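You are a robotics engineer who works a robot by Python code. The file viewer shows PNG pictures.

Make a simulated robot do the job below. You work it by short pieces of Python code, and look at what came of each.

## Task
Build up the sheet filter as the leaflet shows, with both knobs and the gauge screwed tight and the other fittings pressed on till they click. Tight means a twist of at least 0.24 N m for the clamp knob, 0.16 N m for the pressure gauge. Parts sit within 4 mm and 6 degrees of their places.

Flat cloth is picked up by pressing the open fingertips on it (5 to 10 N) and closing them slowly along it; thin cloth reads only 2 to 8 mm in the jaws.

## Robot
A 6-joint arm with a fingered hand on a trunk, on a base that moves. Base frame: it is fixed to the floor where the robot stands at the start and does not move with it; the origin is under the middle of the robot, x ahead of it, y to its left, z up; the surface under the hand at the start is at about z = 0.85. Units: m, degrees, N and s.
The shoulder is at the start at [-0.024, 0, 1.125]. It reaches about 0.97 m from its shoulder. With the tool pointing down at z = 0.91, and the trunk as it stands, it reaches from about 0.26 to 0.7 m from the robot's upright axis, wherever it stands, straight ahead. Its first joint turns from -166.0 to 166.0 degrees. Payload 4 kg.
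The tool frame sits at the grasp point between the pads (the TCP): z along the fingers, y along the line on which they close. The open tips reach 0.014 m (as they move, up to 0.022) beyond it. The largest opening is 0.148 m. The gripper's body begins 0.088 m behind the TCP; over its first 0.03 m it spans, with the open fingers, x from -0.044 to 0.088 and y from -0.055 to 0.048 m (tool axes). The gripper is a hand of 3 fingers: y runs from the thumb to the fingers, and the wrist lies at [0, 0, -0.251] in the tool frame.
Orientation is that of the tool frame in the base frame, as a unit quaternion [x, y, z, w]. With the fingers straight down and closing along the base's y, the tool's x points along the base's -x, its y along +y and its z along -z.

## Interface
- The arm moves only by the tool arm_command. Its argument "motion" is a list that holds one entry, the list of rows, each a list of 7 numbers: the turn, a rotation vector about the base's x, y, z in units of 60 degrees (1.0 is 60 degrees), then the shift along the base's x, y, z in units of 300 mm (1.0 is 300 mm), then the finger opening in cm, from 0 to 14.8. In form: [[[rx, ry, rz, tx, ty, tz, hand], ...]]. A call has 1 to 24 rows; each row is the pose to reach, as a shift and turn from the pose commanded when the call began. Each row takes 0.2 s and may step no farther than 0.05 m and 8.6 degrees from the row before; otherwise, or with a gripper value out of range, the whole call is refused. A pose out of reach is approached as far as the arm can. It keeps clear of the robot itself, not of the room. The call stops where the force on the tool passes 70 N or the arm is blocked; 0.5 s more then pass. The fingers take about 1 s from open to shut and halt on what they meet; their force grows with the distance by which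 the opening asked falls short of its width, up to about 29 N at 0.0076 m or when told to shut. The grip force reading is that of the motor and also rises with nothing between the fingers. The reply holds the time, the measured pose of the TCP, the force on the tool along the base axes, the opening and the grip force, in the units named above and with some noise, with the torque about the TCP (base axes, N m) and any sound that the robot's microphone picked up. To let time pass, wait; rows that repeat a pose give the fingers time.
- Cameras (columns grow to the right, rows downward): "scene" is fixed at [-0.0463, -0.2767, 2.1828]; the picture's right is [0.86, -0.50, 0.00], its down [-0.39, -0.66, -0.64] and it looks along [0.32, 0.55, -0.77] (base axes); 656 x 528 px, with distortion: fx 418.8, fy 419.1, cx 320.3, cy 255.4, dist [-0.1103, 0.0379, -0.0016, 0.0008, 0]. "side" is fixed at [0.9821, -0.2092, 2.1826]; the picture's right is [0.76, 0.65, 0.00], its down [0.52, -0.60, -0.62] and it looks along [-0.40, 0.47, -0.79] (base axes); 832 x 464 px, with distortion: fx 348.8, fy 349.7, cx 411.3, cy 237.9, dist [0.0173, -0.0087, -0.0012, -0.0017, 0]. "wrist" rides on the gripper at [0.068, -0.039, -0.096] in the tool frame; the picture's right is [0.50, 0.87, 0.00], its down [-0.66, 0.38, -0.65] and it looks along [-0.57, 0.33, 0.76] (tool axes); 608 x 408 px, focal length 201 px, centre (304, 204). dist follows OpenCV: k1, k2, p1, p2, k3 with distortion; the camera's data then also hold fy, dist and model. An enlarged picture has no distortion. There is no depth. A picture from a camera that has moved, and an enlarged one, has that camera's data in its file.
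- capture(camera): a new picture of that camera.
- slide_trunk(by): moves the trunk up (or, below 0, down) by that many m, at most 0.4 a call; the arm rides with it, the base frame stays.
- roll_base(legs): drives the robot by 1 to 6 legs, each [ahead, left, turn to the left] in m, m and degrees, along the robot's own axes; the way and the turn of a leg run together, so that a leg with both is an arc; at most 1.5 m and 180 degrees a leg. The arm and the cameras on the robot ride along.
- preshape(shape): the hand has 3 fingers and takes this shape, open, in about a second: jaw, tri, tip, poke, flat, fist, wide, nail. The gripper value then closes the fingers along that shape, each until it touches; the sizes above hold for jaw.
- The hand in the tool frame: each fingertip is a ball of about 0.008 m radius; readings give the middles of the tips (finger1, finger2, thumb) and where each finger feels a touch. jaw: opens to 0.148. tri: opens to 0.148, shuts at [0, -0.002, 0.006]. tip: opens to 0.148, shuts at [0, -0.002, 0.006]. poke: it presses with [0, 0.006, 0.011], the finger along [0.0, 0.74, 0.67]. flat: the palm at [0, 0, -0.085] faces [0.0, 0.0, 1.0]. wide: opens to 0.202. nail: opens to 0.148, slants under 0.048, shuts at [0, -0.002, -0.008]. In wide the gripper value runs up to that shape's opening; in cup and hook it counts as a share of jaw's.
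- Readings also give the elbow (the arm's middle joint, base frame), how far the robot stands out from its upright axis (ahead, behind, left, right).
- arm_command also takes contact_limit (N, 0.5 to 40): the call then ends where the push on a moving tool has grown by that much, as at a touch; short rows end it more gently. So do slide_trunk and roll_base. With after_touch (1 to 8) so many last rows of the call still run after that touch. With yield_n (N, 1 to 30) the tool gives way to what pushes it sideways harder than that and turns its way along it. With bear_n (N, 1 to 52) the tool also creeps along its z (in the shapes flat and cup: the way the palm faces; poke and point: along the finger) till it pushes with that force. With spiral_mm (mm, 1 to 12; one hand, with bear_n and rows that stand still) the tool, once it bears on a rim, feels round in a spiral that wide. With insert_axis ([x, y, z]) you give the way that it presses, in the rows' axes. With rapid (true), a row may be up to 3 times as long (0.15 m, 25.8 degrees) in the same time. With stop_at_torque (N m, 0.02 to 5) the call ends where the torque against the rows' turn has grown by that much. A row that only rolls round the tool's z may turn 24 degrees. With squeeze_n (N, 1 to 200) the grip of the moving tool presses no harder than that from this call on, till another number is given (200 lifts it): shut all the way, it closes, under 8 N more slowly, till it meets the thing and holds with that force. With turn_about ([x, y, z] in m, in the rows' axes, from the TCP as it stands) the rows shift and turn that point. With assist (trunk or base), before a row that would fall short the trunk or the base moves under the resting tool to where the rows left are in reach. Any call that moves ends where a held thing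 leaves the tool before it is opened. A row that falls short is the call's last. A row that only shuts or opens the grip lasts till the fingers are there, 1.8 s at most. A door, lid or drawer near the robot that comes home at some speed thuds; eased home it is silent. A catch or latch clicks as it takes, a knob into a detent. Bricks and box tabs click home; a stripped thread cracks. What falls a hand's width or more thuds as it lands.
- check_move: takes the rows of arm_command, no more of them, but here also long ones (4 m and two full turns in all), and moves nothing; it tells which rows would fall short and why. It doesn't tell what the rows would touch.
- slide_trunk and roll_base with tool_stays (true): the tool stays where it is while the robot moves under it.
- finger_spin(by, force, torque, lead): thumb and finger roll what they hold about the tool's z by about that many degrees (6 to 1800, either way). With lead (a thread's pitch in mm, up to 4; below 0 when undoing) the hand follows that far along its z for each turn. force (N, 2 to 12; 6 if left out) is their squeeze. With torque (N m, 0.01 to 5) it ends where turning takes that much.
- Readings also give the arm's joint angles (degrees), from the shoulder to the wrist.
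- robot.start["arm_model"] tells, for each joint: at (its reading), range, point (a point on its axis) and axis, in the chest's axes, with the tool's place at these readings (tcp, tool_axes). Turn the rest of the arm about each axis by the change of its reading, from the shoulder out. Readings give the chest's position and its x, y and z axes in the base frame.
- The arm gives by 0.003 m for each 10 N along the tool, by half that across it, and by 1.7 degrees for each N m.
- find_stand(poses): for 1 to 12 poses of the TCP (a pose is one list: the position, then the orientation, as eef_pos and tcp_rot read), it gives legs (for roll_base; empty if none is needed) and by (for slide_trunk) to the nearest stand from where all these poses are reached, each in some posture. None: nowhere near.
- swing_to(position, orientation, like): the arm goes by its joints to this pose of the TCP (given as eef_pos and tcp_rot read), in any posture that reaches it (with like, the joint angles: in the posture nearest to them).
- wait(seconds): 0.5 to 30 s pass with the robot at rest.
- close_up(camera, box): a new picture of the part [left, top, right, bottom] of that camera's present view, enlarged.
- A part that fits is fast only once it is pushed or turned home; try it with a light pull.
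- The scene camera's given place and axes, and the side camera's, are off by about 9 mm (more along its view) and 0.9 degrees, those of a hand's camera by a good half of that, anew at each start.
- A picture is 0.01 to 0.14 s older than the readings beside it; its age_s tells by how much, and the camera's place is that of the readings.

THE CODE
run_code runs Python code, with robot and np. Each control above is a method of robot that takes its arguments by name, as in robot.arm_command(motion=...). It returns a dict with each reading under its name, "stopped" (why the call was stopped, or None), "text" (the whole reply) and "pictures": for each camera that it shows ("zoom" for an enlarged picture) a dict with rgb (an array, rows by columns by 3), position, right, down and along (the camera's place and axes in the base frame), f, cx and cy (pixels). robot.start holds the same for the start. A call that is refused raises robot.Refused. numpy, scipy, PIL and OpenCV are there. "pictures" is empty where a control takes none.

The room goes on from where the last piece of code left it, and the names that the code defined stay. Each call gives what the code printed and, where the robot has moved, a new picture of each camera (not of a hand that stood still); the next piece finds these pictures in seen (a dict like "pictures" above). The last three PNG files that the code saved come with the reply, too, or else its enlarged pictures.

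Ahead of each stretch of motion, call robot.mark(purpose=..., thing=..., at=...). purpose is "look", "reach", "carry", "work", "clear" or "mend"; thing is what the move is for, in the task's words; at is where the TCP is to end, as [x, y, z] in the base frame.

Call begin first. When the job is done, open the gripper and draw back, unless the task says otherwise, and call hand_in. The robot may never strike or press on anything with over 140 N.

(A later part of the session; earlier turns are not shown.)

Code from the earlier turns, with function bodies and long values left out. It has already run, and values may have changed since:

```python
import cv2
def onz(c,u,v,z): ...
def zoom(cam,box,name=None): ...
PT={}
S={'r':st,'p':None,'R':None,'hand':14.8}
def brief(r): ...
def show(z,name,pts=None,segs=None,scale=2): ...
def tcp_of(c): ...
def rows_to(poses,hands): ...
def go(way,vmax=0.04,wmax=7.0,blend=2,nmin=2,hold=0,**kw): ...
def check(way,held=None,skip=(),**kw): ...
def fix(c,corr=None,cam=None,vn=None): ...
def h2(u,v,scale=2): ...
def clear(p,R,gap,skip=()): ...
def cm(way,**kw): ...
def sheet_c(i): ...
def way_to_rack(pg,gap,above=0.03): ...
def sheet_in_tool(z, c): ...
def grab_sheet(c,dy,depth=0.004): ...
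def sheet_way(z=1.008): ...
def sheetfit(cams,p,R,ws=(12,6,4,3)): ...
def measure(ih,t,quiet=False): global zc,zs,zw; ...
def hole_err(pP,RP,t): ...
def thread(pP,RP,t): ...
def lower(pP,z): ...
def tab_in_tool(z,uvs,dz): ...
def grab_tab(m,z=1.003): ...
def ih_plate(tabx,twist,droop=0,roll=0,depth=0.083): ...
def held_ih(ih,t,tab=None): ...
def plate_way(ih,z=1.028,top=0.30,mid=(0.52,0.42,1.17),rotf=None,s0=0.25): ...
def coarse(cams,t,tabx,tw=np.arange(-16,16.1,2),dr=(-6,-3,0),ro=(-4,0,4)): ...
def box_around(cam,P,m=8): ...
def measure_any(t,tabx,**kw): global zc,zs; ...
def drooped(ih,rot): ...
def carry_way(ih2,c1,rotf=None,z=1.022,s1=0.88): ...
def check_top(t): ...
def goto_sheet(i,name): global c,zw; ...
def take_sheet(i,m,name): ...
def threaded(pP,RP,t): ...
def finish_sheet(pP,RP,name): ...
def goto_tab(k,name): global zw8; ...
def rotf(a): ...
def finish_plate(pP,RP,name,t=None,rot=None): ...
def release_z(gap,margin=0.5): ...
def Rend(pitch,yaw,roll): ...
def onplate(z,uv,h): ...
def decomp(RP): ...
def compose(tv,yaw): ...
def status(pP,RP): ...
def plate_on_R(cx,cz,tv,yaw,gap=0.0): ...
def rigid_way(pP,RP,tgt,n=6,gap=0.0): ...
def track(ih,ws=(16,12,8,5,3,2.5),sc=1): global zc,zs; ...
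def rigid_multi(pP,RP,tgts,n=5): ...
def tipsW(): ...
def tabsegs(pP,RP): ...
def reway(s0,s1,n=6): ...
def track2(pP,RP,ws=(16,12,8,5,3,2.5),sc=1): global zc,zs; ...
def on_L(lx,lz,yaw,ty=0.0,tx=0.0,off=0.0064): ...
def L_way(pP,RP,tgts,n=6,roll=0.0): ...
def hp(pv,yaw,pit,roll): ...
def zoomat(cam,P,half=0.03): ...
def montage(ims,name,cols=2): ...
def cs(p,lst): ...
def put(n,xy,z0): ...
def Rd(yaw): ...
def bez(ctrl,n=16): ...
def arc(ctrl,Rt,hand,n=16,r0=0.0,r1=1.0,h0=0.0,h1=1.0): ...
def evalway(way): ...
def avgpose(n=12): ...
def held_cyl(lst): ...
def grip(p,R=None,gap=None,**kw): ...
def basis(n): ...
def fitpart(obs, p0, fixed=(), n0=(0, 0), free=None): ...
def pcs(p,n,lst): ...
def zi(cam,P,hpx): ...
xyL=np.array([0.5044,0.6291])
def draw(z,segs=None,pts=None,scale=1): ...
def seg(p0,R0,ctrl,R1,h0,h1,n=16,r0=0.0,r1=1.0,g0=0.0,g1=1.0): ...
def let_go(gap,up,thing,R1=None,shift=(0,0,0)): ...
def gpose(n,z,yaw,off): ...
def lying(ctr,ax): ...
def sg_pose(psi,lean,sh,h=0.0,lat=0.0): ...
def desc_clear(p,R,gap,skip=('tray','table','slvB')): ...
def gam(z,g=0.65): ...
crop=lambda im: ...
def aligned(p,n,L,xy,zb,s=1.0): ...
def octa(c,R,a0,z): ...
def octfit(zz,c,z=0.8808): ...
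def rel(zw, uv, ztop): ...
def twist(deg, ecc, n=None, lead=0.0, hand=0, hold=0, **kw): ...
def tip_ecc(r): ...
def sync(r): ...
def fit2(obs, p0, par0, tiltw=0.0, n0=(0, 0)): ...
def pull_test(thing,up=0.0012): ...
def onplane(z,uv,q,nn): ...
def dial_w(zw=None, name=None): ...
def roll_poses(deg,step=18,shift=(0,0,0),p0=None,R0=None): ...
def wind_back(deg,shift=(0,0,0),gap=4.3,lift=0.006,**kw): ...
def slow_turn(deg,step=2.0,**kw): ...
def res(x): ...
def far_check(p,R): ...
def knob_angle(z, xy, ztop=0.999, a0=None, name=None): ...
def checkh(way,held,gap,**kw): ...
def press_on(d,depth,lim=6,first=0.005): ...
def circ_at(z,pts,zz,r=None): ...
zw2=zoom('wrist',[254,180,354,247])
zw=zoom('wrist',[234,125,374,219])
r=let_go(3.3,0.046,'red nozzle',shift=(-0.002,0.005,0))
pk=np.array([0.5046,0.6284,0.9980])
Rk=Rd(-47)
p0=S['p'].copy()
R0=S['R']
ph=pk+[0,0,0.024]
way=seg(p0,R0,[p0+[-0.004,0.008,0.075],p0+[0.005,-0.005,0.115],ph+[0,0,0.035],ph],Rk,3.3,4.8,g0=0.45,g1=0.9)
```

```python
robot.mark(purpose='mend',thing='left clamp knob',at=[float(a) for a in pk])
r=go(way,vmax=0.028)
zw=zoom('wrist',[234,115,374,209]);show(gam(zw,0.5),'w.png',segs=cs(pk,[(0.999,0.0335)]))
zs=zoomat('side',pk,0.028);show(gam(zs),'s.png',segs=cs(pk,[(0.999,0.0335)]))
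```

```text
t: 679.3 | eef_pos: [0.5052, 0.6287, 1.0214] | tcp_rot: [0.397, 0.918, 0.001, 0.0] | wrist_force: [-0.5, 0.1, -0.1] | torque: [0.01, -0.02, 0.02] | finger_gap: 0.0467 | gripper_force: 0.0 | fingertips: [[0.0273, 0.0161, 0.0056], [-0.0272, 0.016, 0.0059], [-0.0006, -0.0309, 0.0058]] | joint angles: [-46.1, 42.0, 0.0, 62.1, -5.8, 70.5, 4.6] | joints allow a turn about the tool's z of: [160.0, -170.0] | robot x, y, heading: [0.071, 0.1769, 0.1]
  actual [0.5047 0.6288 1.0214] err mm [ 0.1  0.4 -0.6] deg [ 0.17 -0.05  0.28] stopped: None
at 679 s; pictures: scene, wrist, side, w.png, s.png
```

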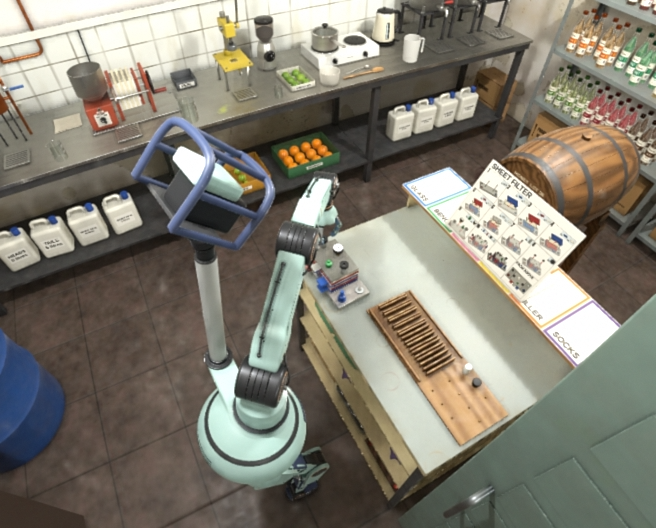

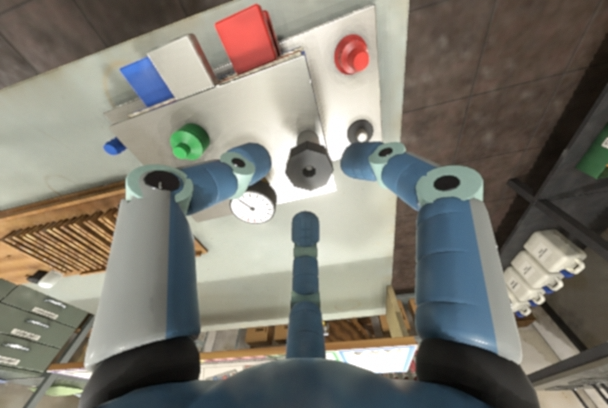

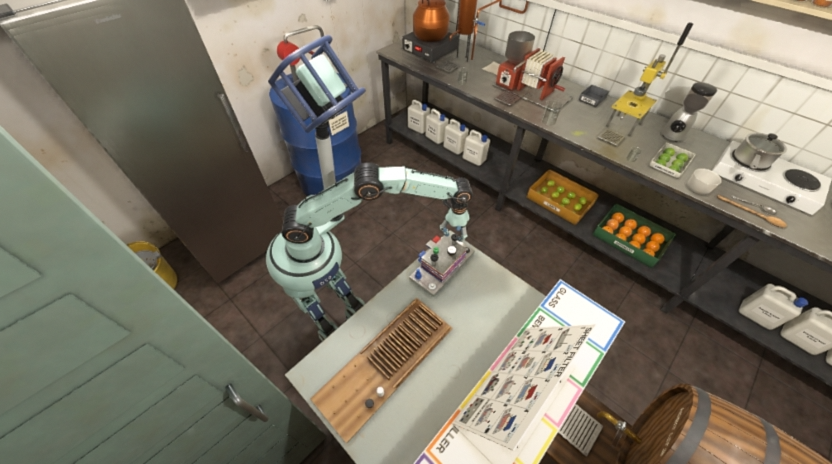

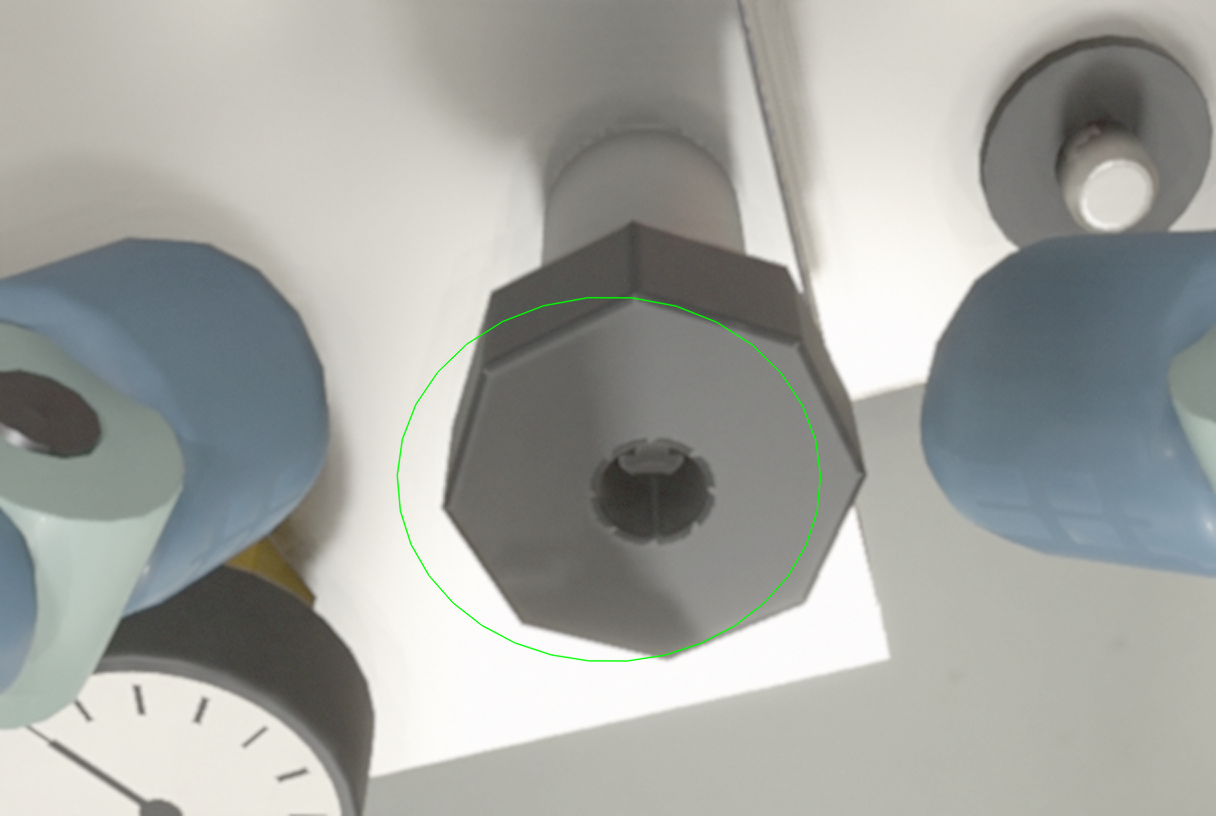

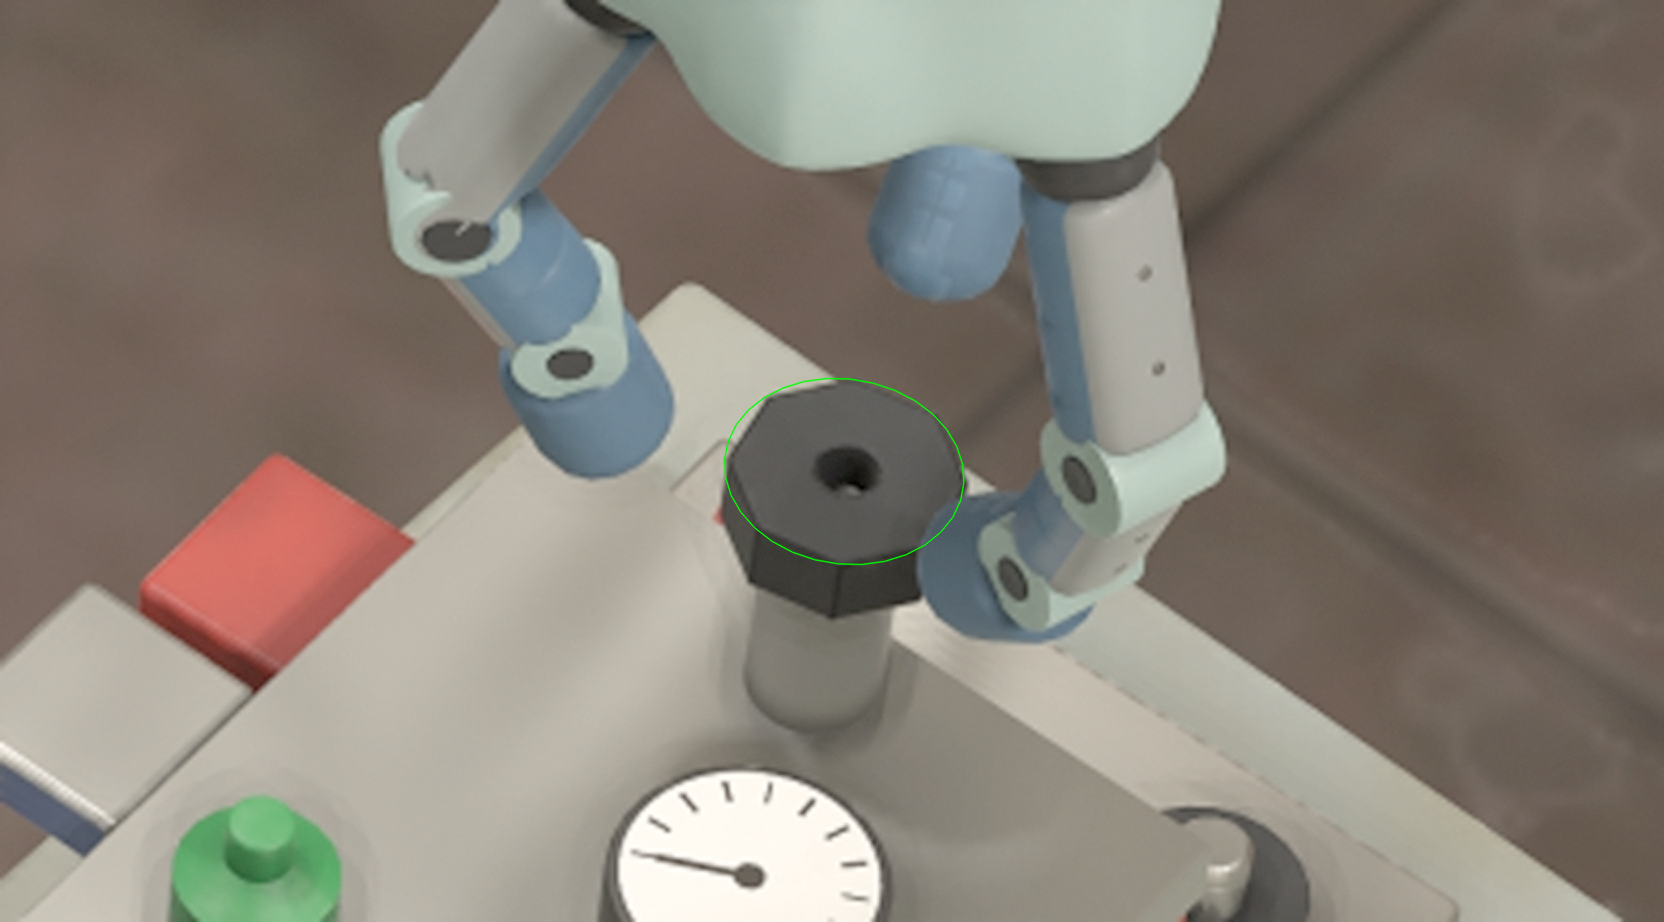

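```python
d=rel(zw,(654,491),0.999);print(d*1e3)
pk2=S['p']+[d[0],d[1],d[2]-0.0012]
r=grip(pk2,R=Rd(-36),gap=4.6,squeeze_n=13)
print(tip_ecc(r))
zs0=zoomat('side',pk,0.028);zw0=zoom('wrist',[234,125,374,219])
r=slow_turn(24,1.5,stop_at_torque=0.32)
zs1=zoomat('side',pk,0.028);zw1=zoom('wrist',[234,125,374,219])
print(knob_angle(zs0,xyL,a0=33),knob_angle(zs1,xyL,a0=31))
montage([draw(gam(z,0.5)) for z in (zw0,zw1,zs0,zs1)],'m.png')
```

```text
[  0.7354   3.1262 -22.4016]
t: 681.5 | eef_pos: [0.5049, 0.6331, 0.9975] | tcp_rot: [0.309, 0.951, 0.001, 0.0] | wrist_force: [0.6, 0.2, 0.3] | mean force: [-0.05, -0.17, 0.03] | torque: [0.02, -0.01, 0.0] | finger_gap: 0.0305 | gripper_force: 4.6 | fingertips: [[0.0175, 0.0099, 0.0066], [-0.0217, 0.0133, 0.0066], [0.0, -0.0235, 0.0056]] | touch: [[0.0123, 0.0058, 0.0061], [-0.016, 0.0068, 0.0054], [0.0006, -0.0174, 0.0057]] | joint angles: [-46.2, 43.8, 0.0, 62.6, -5.8, 68.4, -5.9] | joints allow a turn about the tool's z of: [170.0, -160.0] | robot x, y, heading: [0.071, 0.1769, 0.1]
  actual [0.5043 0.6323 0.9984] err mm [-1.   0.8  0. ] deg [0.04 0.06 0.06] stopped: None
(array([-0.0031, -0.0005]), np.float64(0.023015733333333333))
t: 686.5 | eef_pos: [0.5064, 0.6336, 0.9965] | tcp_rot: [0.459, 0.888, 0.003, 0.002] | wrist_force: [2.0, 0.8, 0.4] | torque: [-0.07, 0.04, 0.32] | finger_gap: 0.0301 | gripper_force: 13.4 | fingertips: [[0.0169, 0.0092, 0.0049], [-0.0195, 0.0109, 0.0045], [-0.0001, -0.0236, 0.005]] | touch: [[0.0115, 0.0055, 0.0049], [-0.0164, 0.0075, 0.0056], [0.0015, -0.0178, 0.0068]] | joint angles: [-46.3, 43.9, 0.0, 62.7, -6.1, 68.0, 12.9] | joints allow a turn about the tool's z of: [160.0, -180.0] | robot x, y, heading: [0.0709, 0.1769, 0.1] | stopped in row 14: the torque grew by the amount asked; the commanded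 pose is now the measured one
  actual [0.5066 0.633  0.9968] err mm [ 1.3  1.5 -1.6] deg [ 0.21 -0.25  5.41] stopped: stopped in row 14: the torque grew by the amount asked; the commanded pose is now the measured one
(np.float64(33.47), array([ 0.31, -0.25, 16.64]), np.float64(-38.8)) (np.float64(19.22), array([ 0.64, -0.08, 16.78]), np.float64(-38.4))
at 687 s; pictures: scene, wrist, side, m.png
```

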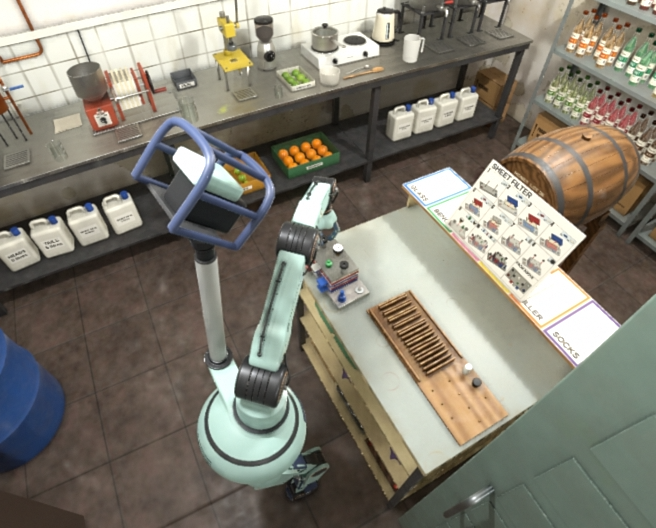

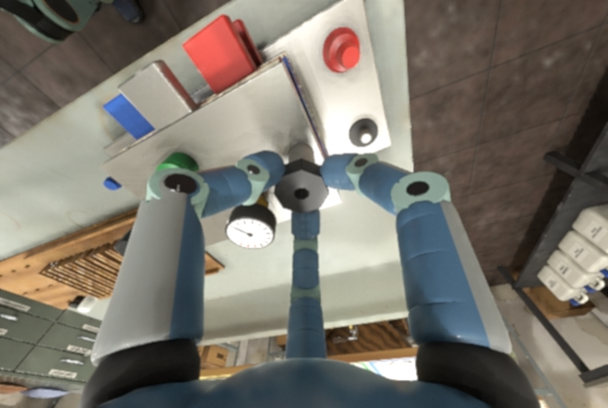

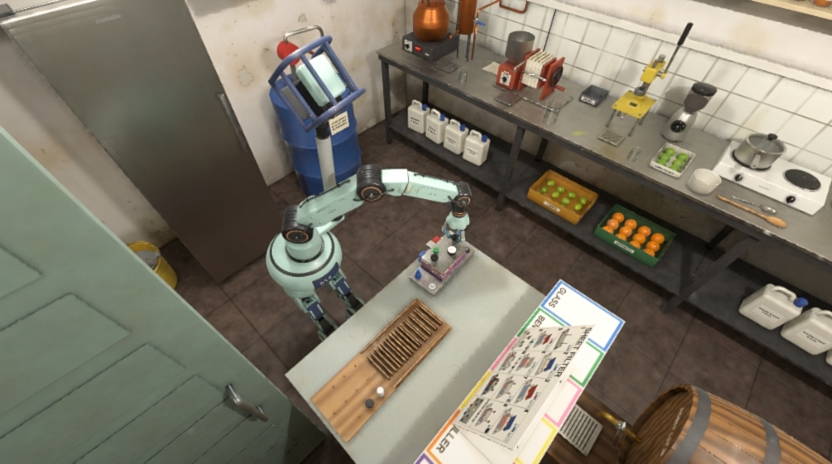

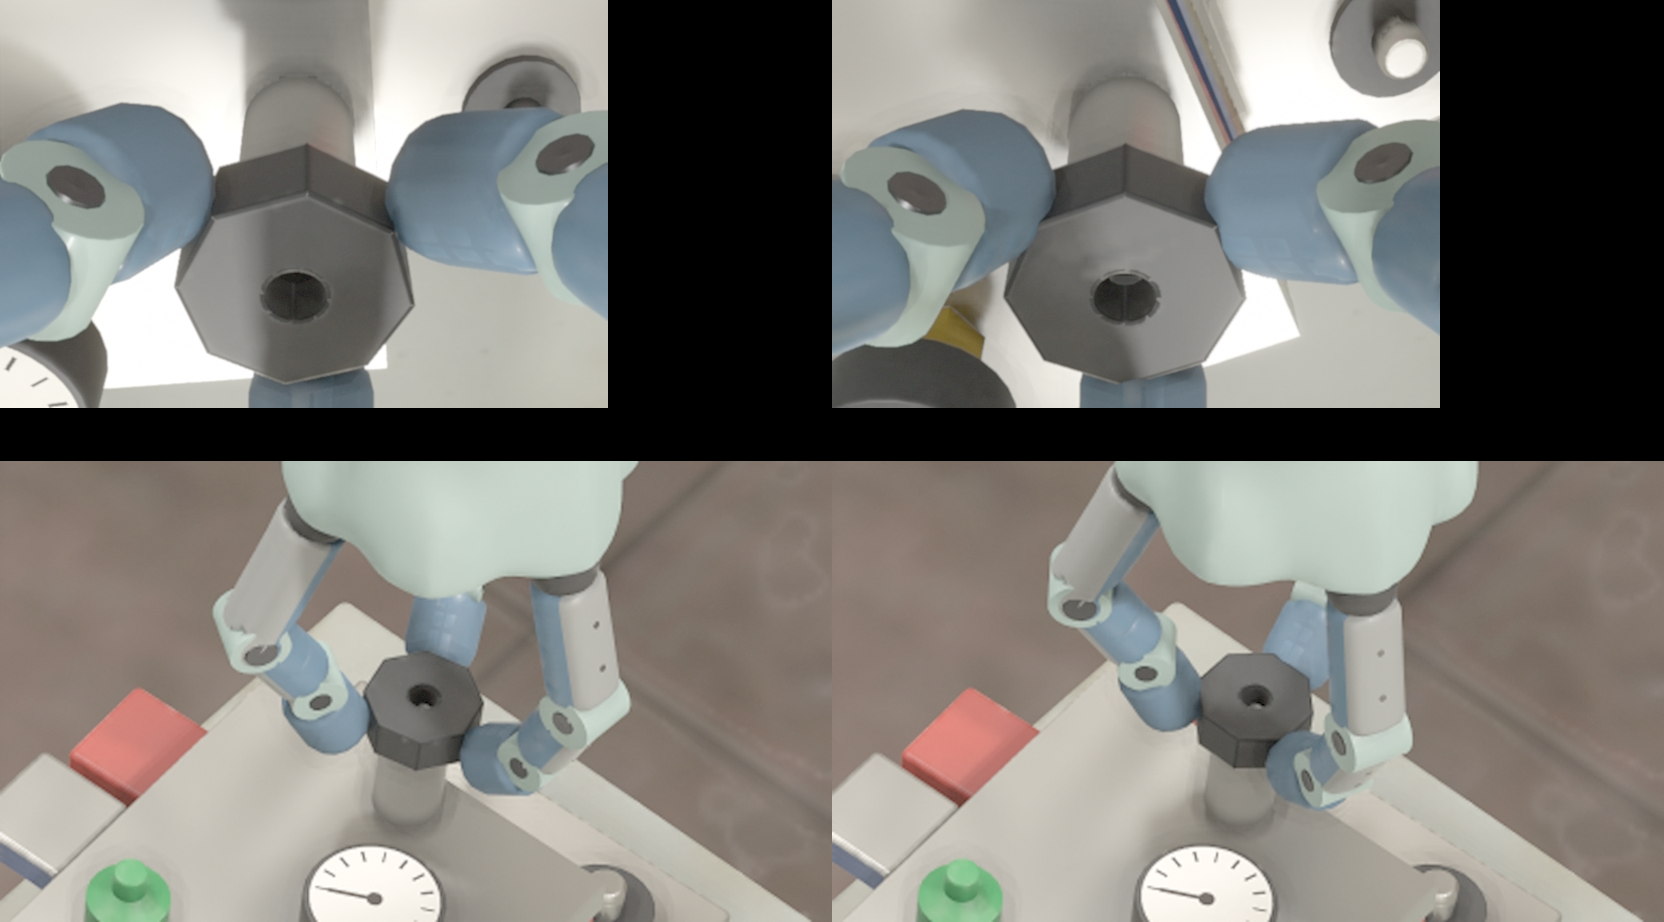

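```python
r=robot.wait(seconds=0.6);brief(r);S['r']=r
zs2=zoomat('side',pk,0.028);zw2=zoom('wrist',[234,125,374,219])
def oct_w(zw,xy0):
    pt,_=tcp_of(zw);return knob_angle(zw,xy0,ztop=0.999)
print(knob_angle(zs2,xyL,a0=19))
for z in (zw0,zw1,zw2):
    pt,_=tcp_of(z);c0=onz(fix(z),294,296,0.999);print(knob_angle(z,c0[:2]))
```

```text
t: 687.1 | eef_pos: [0.5064, 0.6336, 0.9965] | tcp_rot: [0.458, 0.889, 0.002, 0.001] | wrist_force: [1.3, 0.8, 0.3] | mean force: [1.66, 0.51, 0.4] | torque: [-0.02, 0.01, 0.29] | finger_gap: 0.0301 | gripper_force: 13.3 | fingertips: [[0.0169, 0.0092, 0.0049], [-0.0195, 0.0109, 0.0045], [-0.0001, -0.0236, 0.005]] | touch: [[0.0115, 0.0059, 0.0051], [-0.0159, 0.0077, 0.0057], [0.0016, -0.0188, 0.0065]] | joint angles: [-46.3, 43.9, 0.0, 62.6, -6.1, 68.0, 12.9] | robot x, y, heading: [0.071, 0.1769, 0.1]
(np.float64(20.03), array([ 0.39, -0.01, 16.61]), np.float64(-38.8))
(np.float64(32.86), array([ 0.29,  0.3 , 16.81]), np.float64(-59.8))
(np.float64(18.96), array([ 0.27, -0.3 , 16.7 ]), np.float64(-59.8))
(np.float64(18.96), array([ 0.26, -0.28, 16.69]), np.float64(-60.5))
at 687 s; pictures: scene, wrist, side, 1025_zoom.png, 1026_zoom.png
```

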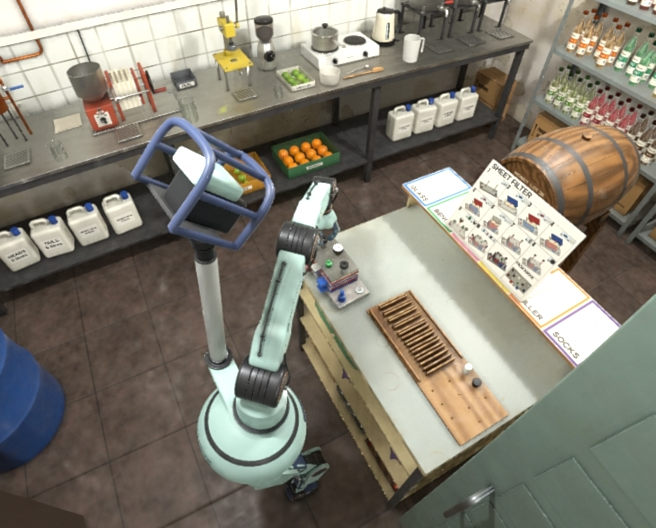

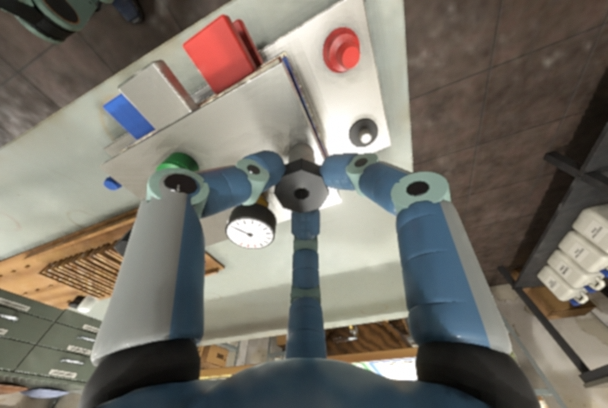

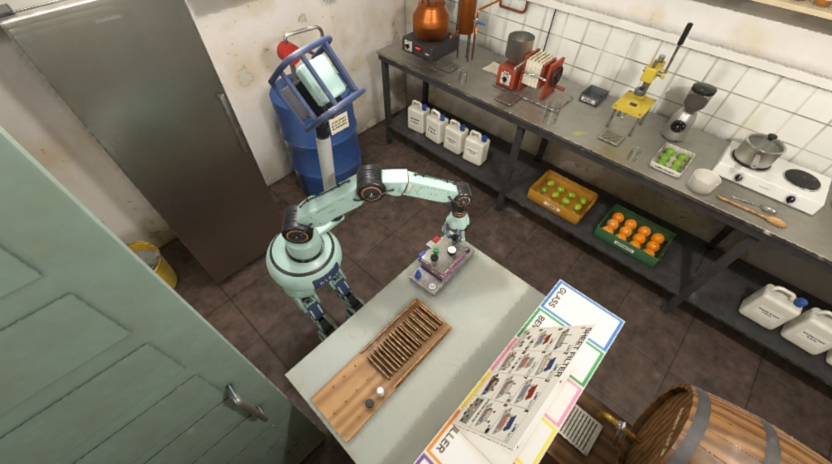

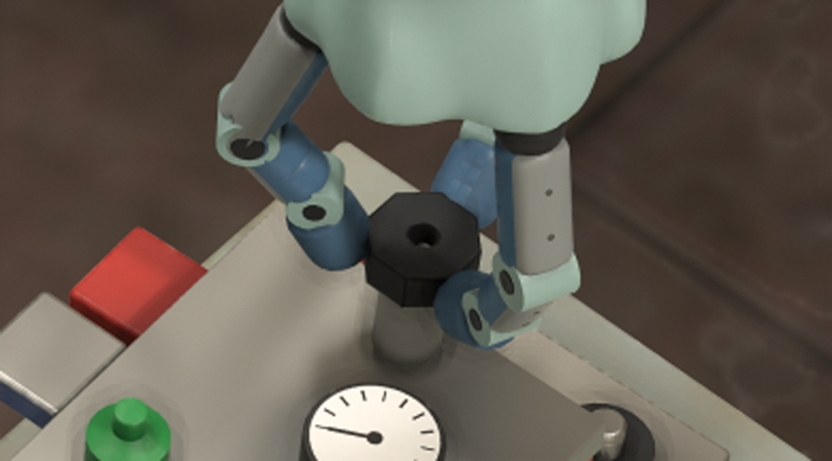

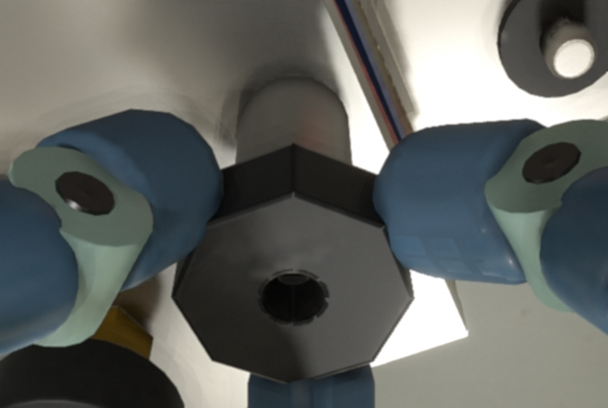

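```python
r=slow_turn(5,1.25,stop_at_torque=0.10)
zw3=zoom('wrist',[234,125,374,219]);c0=onz(fix(zw3),294,296,0.999);print(knob_angle(zw3,c0[:2]))
show(gam(zw3,0.5),'w.png',scale=1)
```

```text
t: 688.2 | eef_pos: [0.5064, 0.6334, 0.9965] | tcp_rot: [0.494, 0.869, 0.002, 0.002] | wrist_force: [4.2, 0.5, -0.5] | torque: [-0.01, 0.02, 0.33] | finger_gap: 0.0301 | gripper_force: 12.9 | fingertips: [[0.0169, 0.0092, 0.0049], [-0.019, 0.0116, 0.0051], [-0.0001, -0.0236, 0.005]] | touch: [[0.0124, 0.0062, 0.0051], [-0.0162, 0.0079, 0.0047], [0.0019, -0.0183, 0.0058]] | joint angles: [-46.3, 43.7, 0.0, 62.9, -6.2, 67.8, 17.7] | joints allow a turn about the tool's z of: [150.0, -190.0] | robot x, y, heading: [0.071, 0.1769, 0.1]
  actual [0.5064 0.6334 0.9981] err mm [-0.3  0.3  1.3] deg [-0.13 -0.14  0.28] stopped: None
(np.float64(15.09), array([ 0.38, -0.14, 16.92]), np.float64(-58.0))
at 688 s; pictures: scene, wrist, side, w.png
```

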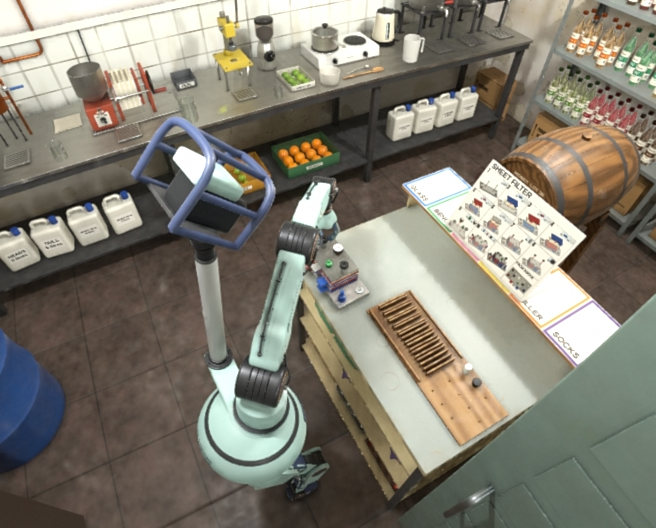

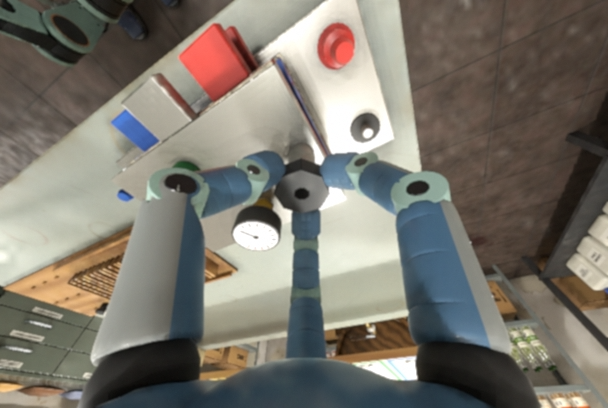

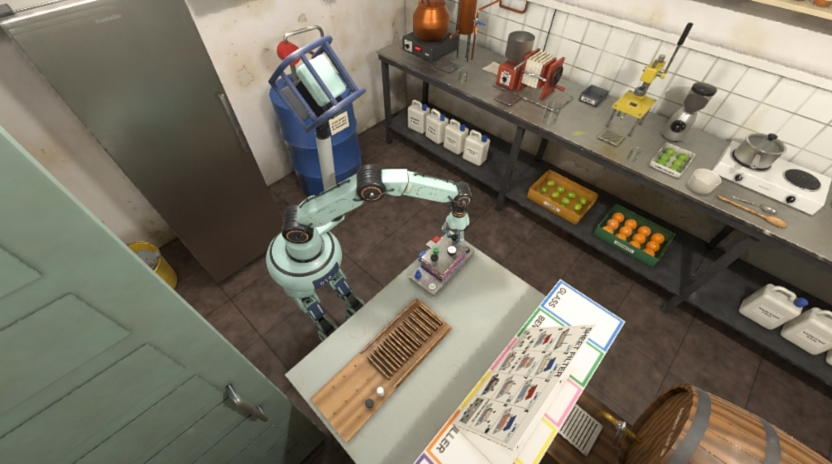

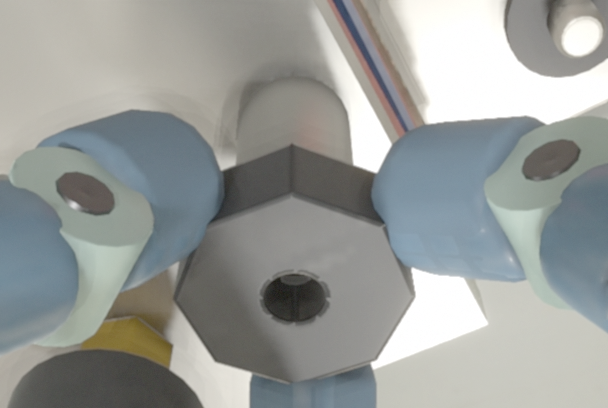

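```python
r=let_go(4.6,0.024,'left clamp knob')
pk=np.array([0.5053,0.4858,0.9980]);Rk=Rd(-48.6)
p0=S['p'].copy();R0=S['R'];ph=pk+[0,0,0.024]
way=seg(p0,R0,[p0+[0,-0.02,0.028],ph+[0,0.02,0.028],ph],Rk,4.6,4.7)
check(way,vmax=0.03);ok=cm(way,vmax=0.03)
robot.mark(purpose='mend',thing='right clamp knob',at=[float(a) for a in pk])
r=go(way,vmax=0.03)
zw=zoom('wrist',[234,115,374,209]);show(gam(zw,0.5),'w.png')
```

```text
rows 7 ikerr 0.0 qend [-35.  27.   0.  88.  -5.  59.  -3.] max dq [2. 4. 0. 6. 0. 3. 4.] min|q6| 59.0
   [(('hand', 'knobA'), np.float64(13.7), 0), (('hand', 'knobB'), np.float64(13.8), 6), (('hand', 'rodL'), np.float64(27.6), 0), (('hand', 'rodR'), np.float64(28.3), 6), (('hand', 'gauge'), np.float64(30.1), 0), (('hand', 'slvB'), np.float64(33.2), 6)]
every row is in reach
t: 692.5 | eef_pos: [0.5039, 0.4843, 1.0232] | tcp_rot: [0.415, 0.91, 0.001, 0.002] | wrist_force: [0.6, -0.8, 0.2] | torque: [0.02, 0.0, 0.01] | finger_gap: 0.0474 | gripper_force: 0.1 | fingertips: [[0.0265, 0.0151, 0.0057], [-0.0269, 0.0154, 0.0053], [0.0007, -0.0311, 0.0049]] | joint angles: [-35.5, 26.1, 0.0, 89.0, -5.3, 58.6, -2.9] | joints allow a turn about the tool's z of: [170.0, -170.0] | robot x, y, heading: [0.071, 0.1769, 0.1]
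  actual [0.5032 0.4856 1.0231] err mm [-2.1 -0.2  1.1] deg [-0.01 -0.21 -0.34] stopped: None
at 693 s; pictures: scene, wrist, side, w.png
```

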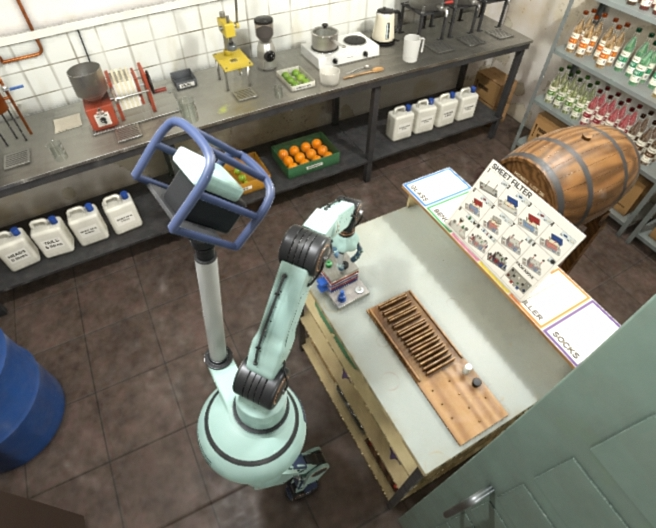

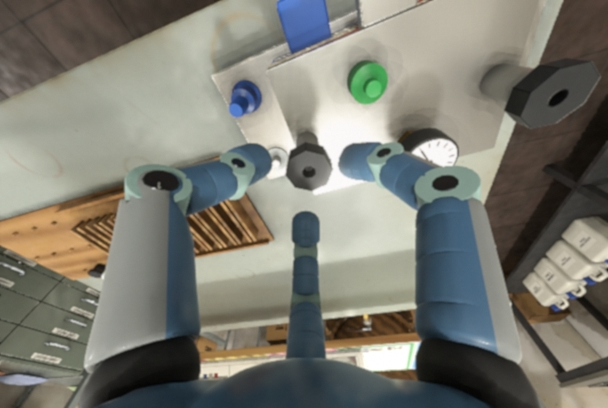

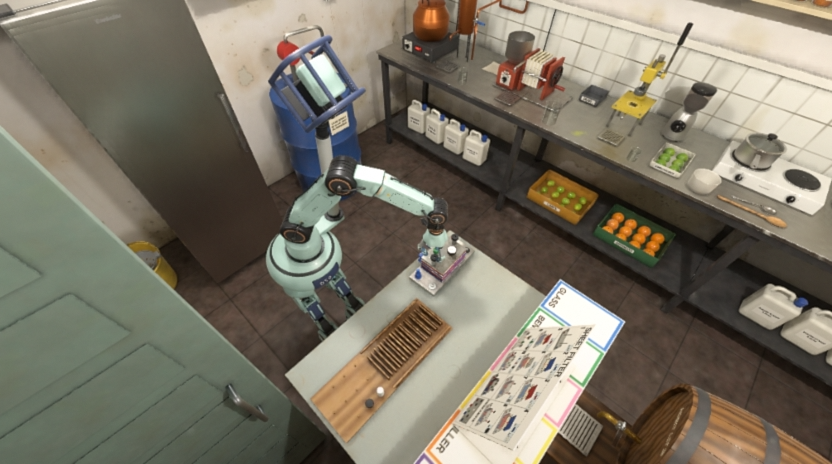

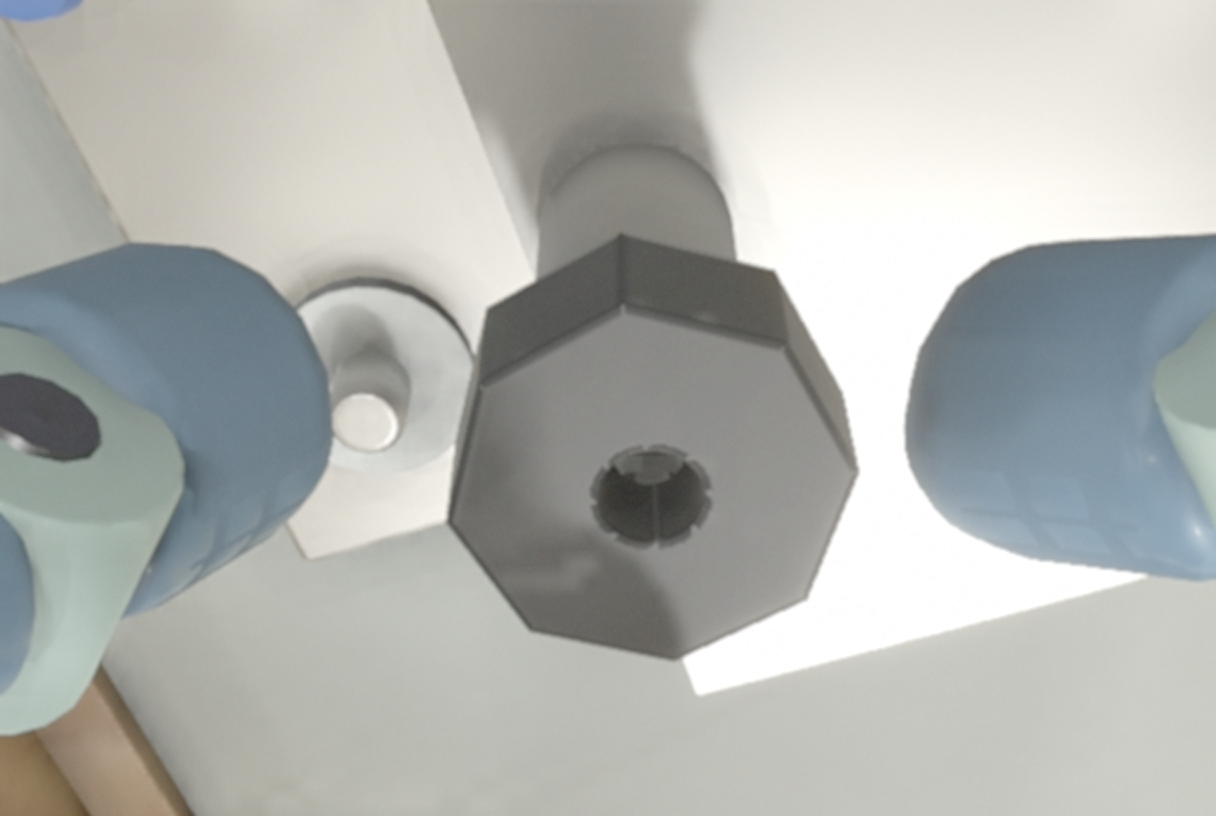

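```python
d=rel(zw,(652,496),0.999);print(d*1e3)
pk2=S['p']+[d[0]*0.8,d[1]*0.75,d[2]-0.0012]
r=grip(pk2,gap=4.6,squeeze_n=13)
print(tip_ecc(r))
def knob_w():
    z=zoom('wrist',[234,125,374,219]);g=cv2.blur(z['rgb'].mean(2),(25,19));sub=g[255:335,265:345];j=np.unravel_index(sub.argmin(),sub.shape)
    c0=onz(fix(z),265+j[1],255+j[0]-5,0.999);print('knob',knob_angle(z,c0[:2]));return z
zw0=knob_w()
r=slow_turn(33,1.5,stop_at_torque=0.34)
zw1=knob_w()
montage([draw(gam(z,0.5)) for z in (zw0,zw1)],'m.png')
```

```text
[  2.3147   2.4416 -24.0748]
t: 694.7 | eef_pos: [0.5056, 0.4881, 0.9975] | tcp_rot: [0.415, 0.91, -0.001, 0.002] | wrist_force: [-0.2, -0.7, -0.7] | mean force: [-0.29, -0.47, 0.4] | torque: [-0.02, -0.02, -0.01] | finger_gap: 0.0304 | gripper_force: 7.0 | fingertips: [[0.018, 0.0101, 0.006], [-0.0207, 0.0113, 0.0045], [-0.0003, -0.023, 0.0054]] | touch: [[0.0127, 0.0072, 0.0054], [-0.0144, 0.0108, 0.0046], [0.0014, -0.0168, 0.0063]] | joint angles: [-35.4, 28.5, 0.0, 89.7, -5.5, 55.7, -2.6] | joints allow a turn about the tool's z of: [170.0, -170.0] | robot x, y, heading: [0.071, 0.1769, 0.1]
  actual [0.5058 0.4874 0.9971] err mm [-1.3 -0.2  0.4] deg [-0.04 -0.14 -0.53] stopped: None
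(array([-0.0017, -0.0006]), np.float64(0.022404733333333333))
knob (np.float64(35.56), array([ 1.59, -0.41, 16.72]), np.float64(-58.7))
t: 700.0 | eef_pos: [0.506, 0.4883, 0.9968] | tcp_rot: [0.576, 0.818, 0.001, 0.002] | wrist_force: [-0.8, 0.5, -0.4] | torque: [-0.01, -0.01, 0.32] | finger_gap: 0.0286 | gripper_force: 13.0 | fingertips: [[0.0166, 0.0077, 0.0054], [-0.0193, 0.0122, 0.004], [0.0002, -0.0213, 0.0055]] | touch: [[0.0117, 0.0074, 0.0056], [-0.0159, 0.0092, 0.0054], [-0.002, -0.015, 0.0052]] | joint angles: [-35.6, 28.5, 0.0, 89.7, -5.6, 55.6, 18.8] | joints allow a turn about the tool's z of: [150.0, -190.0] | robot x, y, heading: [0.071, 0.1769, 0.1] | stopped in row 16: the torque grew by the amount asked; the commanded pose is now the measured one
  actual [0.5056 0.4885 0.9957] err mm [-1.6  0.9 -1. ] deg [-0.1  -0.21 11.25] stopped: stopped in row 16: the torque grew by the amount asked; the commanded pose is now the measured one
knob (np.float64(32.72), array([ 1.28, -1.23, 16.63]), np.float64(-55.9))
at 700 s; pictures: scene, wrist, side, m.png
```

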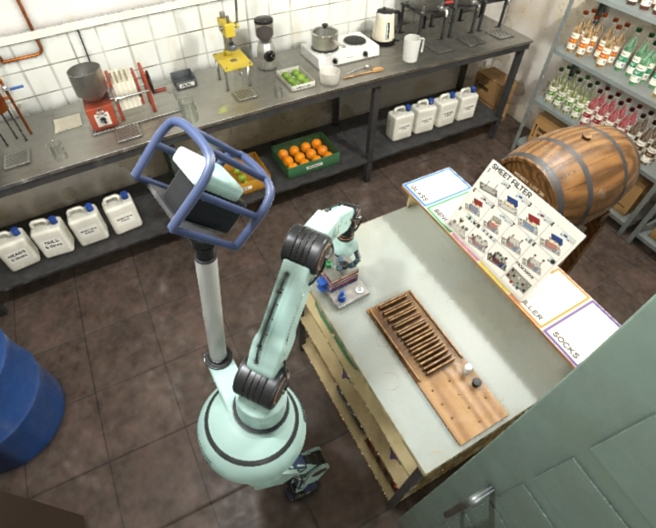

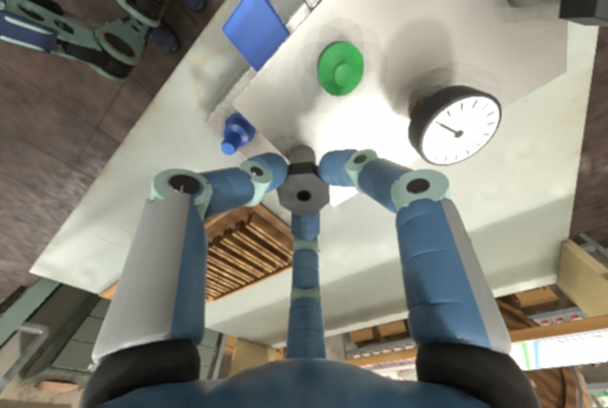

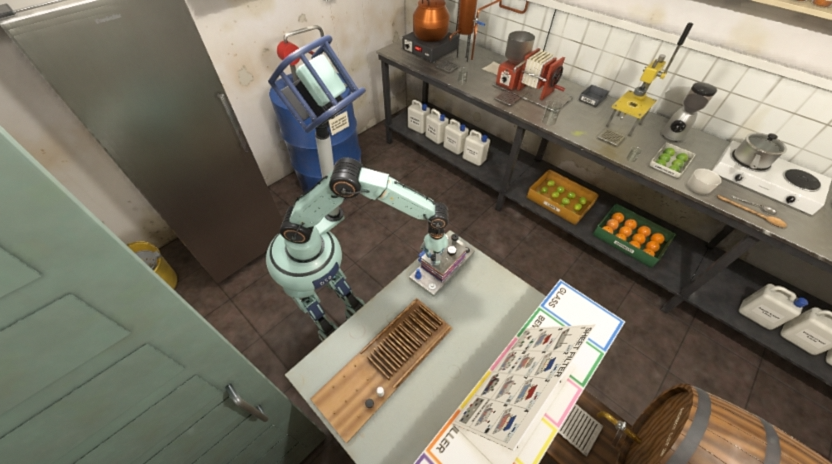

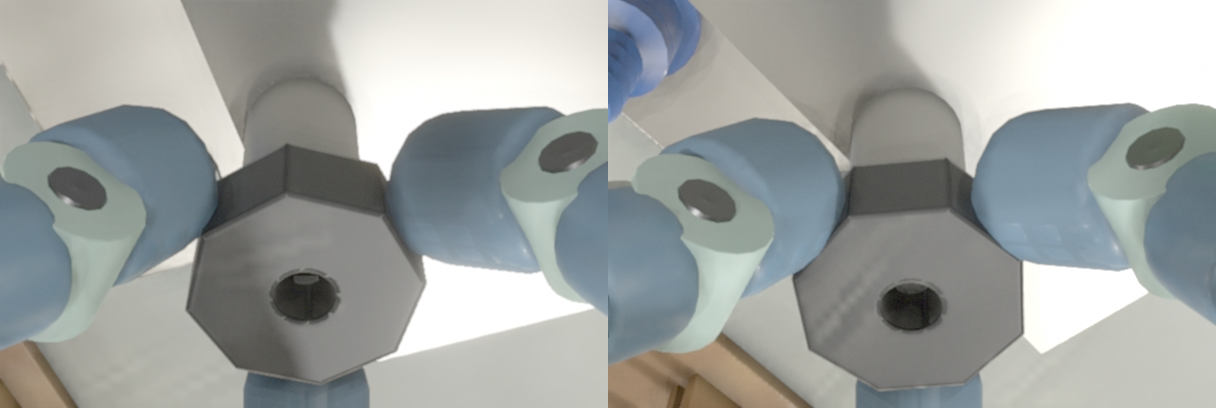

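```python
def reach_ok(p,R):
    rows=rows_to([(np.array(p),R)],[3.0])
    t=robot.check_move(motion=[rows])['text'].split('\nfingertips')[0]
    return 'ok' if t.startswith('every') else t[t.find('short by'):][:34]
for p in [(0.544,0.6846,0.90),(0.544,0.6866,0.925),(0.544,0.695,0.95),(0.54,0.70,0.98),(0.535,0.705,1.0),(0.52,0.71,1.02),(0.50,0.71,1.03),(0.544,0.69,1.0),(0.544,0.69,1.03),(0.56,0.66,1.03)]:
    print(p,reach_ok(p,Rd(-72)))
q=Rd(-72).as_quat().tolist()
print(robot.find_stand(poses=[[0.544,0.70,1.03]+q,[0.544,0.6846,0.9]+q,[0.6745,-0.0758,0.885]+Rd(-108).as_quat().tolist()])['text'][:300])
```

```text
(0.544, 0.6846, 0.9) ok
(0.544, 0.6866, 0.925) ok
(0.544, 0.695, 0.95) ok
(0.54, 0.7, 0.98) ok
(0.535, 0.705, 1.0) short by 0.005 m and 0.0 degrees; 
(0.52, 0.71, 1.02) ok
(0.5, 0.71, 1.03) ok
(0.544, 0.69, 1.0) ok
(0.544, 0.69, 1.03) short by 0.006 m and 0.0 degrees; 
(0.56, 0.66, 1.03) ok
legs: [[0.0, 0.075, 0.0], [0.0, 0.0, 90.0]]
by: 0.0
at 700 s; pictures: scene, wrist, side
```

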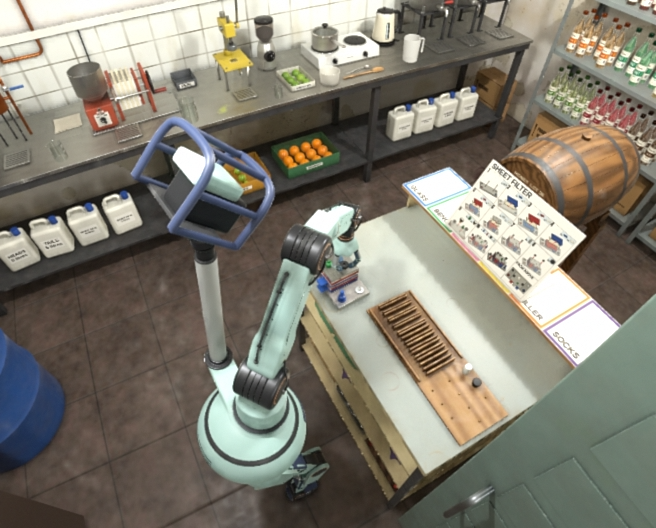

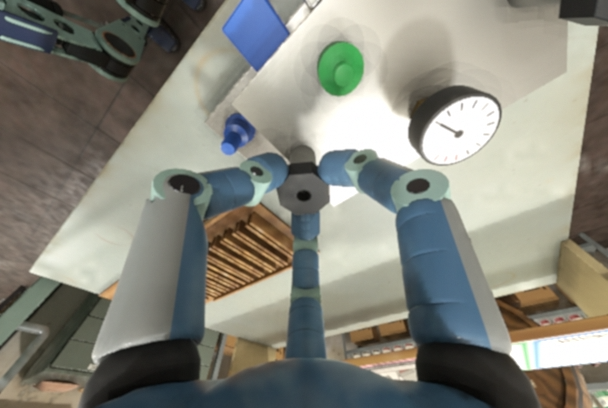

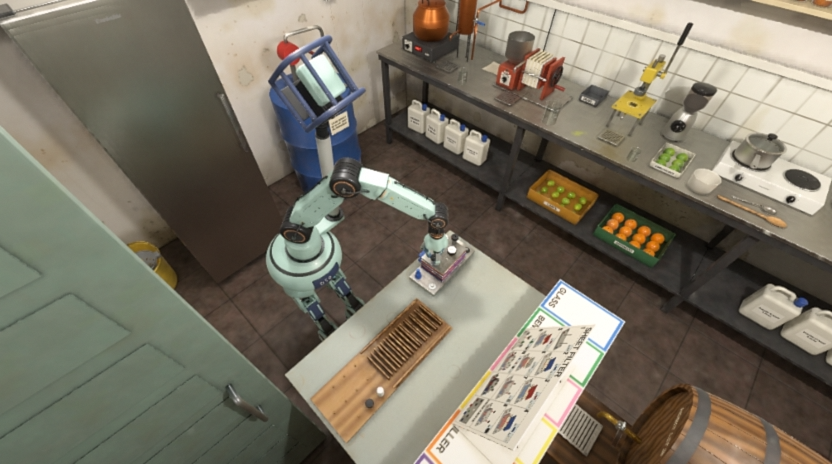

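```python
r=let_go(4.4,0.024,'right clamp knob')
zc=zoomat('scene',PT['black']-[0,0,0.008],0.022);zs=zoomat('side',PT['black']-[0,0,0.008],0.022)
sg=cs(PT['black'],[(0.8838,0.027),(0.8748,0.027),(0.861,0.022)])
show(gam(zc,0.45),'c.png',segs=sg);show(gam(zs,0.45),'s.png',segs=sg)
pg,Rg=gpose('black',0.8825,-108,0)
print(desc_clear(pg,Rg,4.2,skip=('black','tray','table')))
p0=S['p'].copy();R0=S['R'];ph=pg+[0.0,0,0.03]
way=seg(p0,R0,[p0+[0,-0.04,0.05],[0.57,0.2,1.07],ph+[0,-0.005,0.15],ph],Rg,4.4,4.2,r0=0.1,r1=0.85)
check(way,vmax=0.044);ok=cm(way,vmax=0.044)
```

```text
(15.1, 'white')
rows 17 ikerr 0.0 qend [22. 54.  0. 55.  3. 65. -6.] max dq [5. 5. 0. 6. 1. 1. 3.] min|q6| 59.0
   [(('hand', 'knobB'), np.float64(13.0), 0), (('hand', 'white'), np.float64(17.5), 16), (('hand', 'black'), np.float64(19.2), 16), (('hand', 'rodR'), np.float64(26.9), 0), (('hand', 'slvB'), np.float64(32.9), 0), (('hand', 'tray'), np.float64(37.5), 16)]
every row is in reach
at 702 s; pictures: scene, wrist, side, c.png, s.png
```

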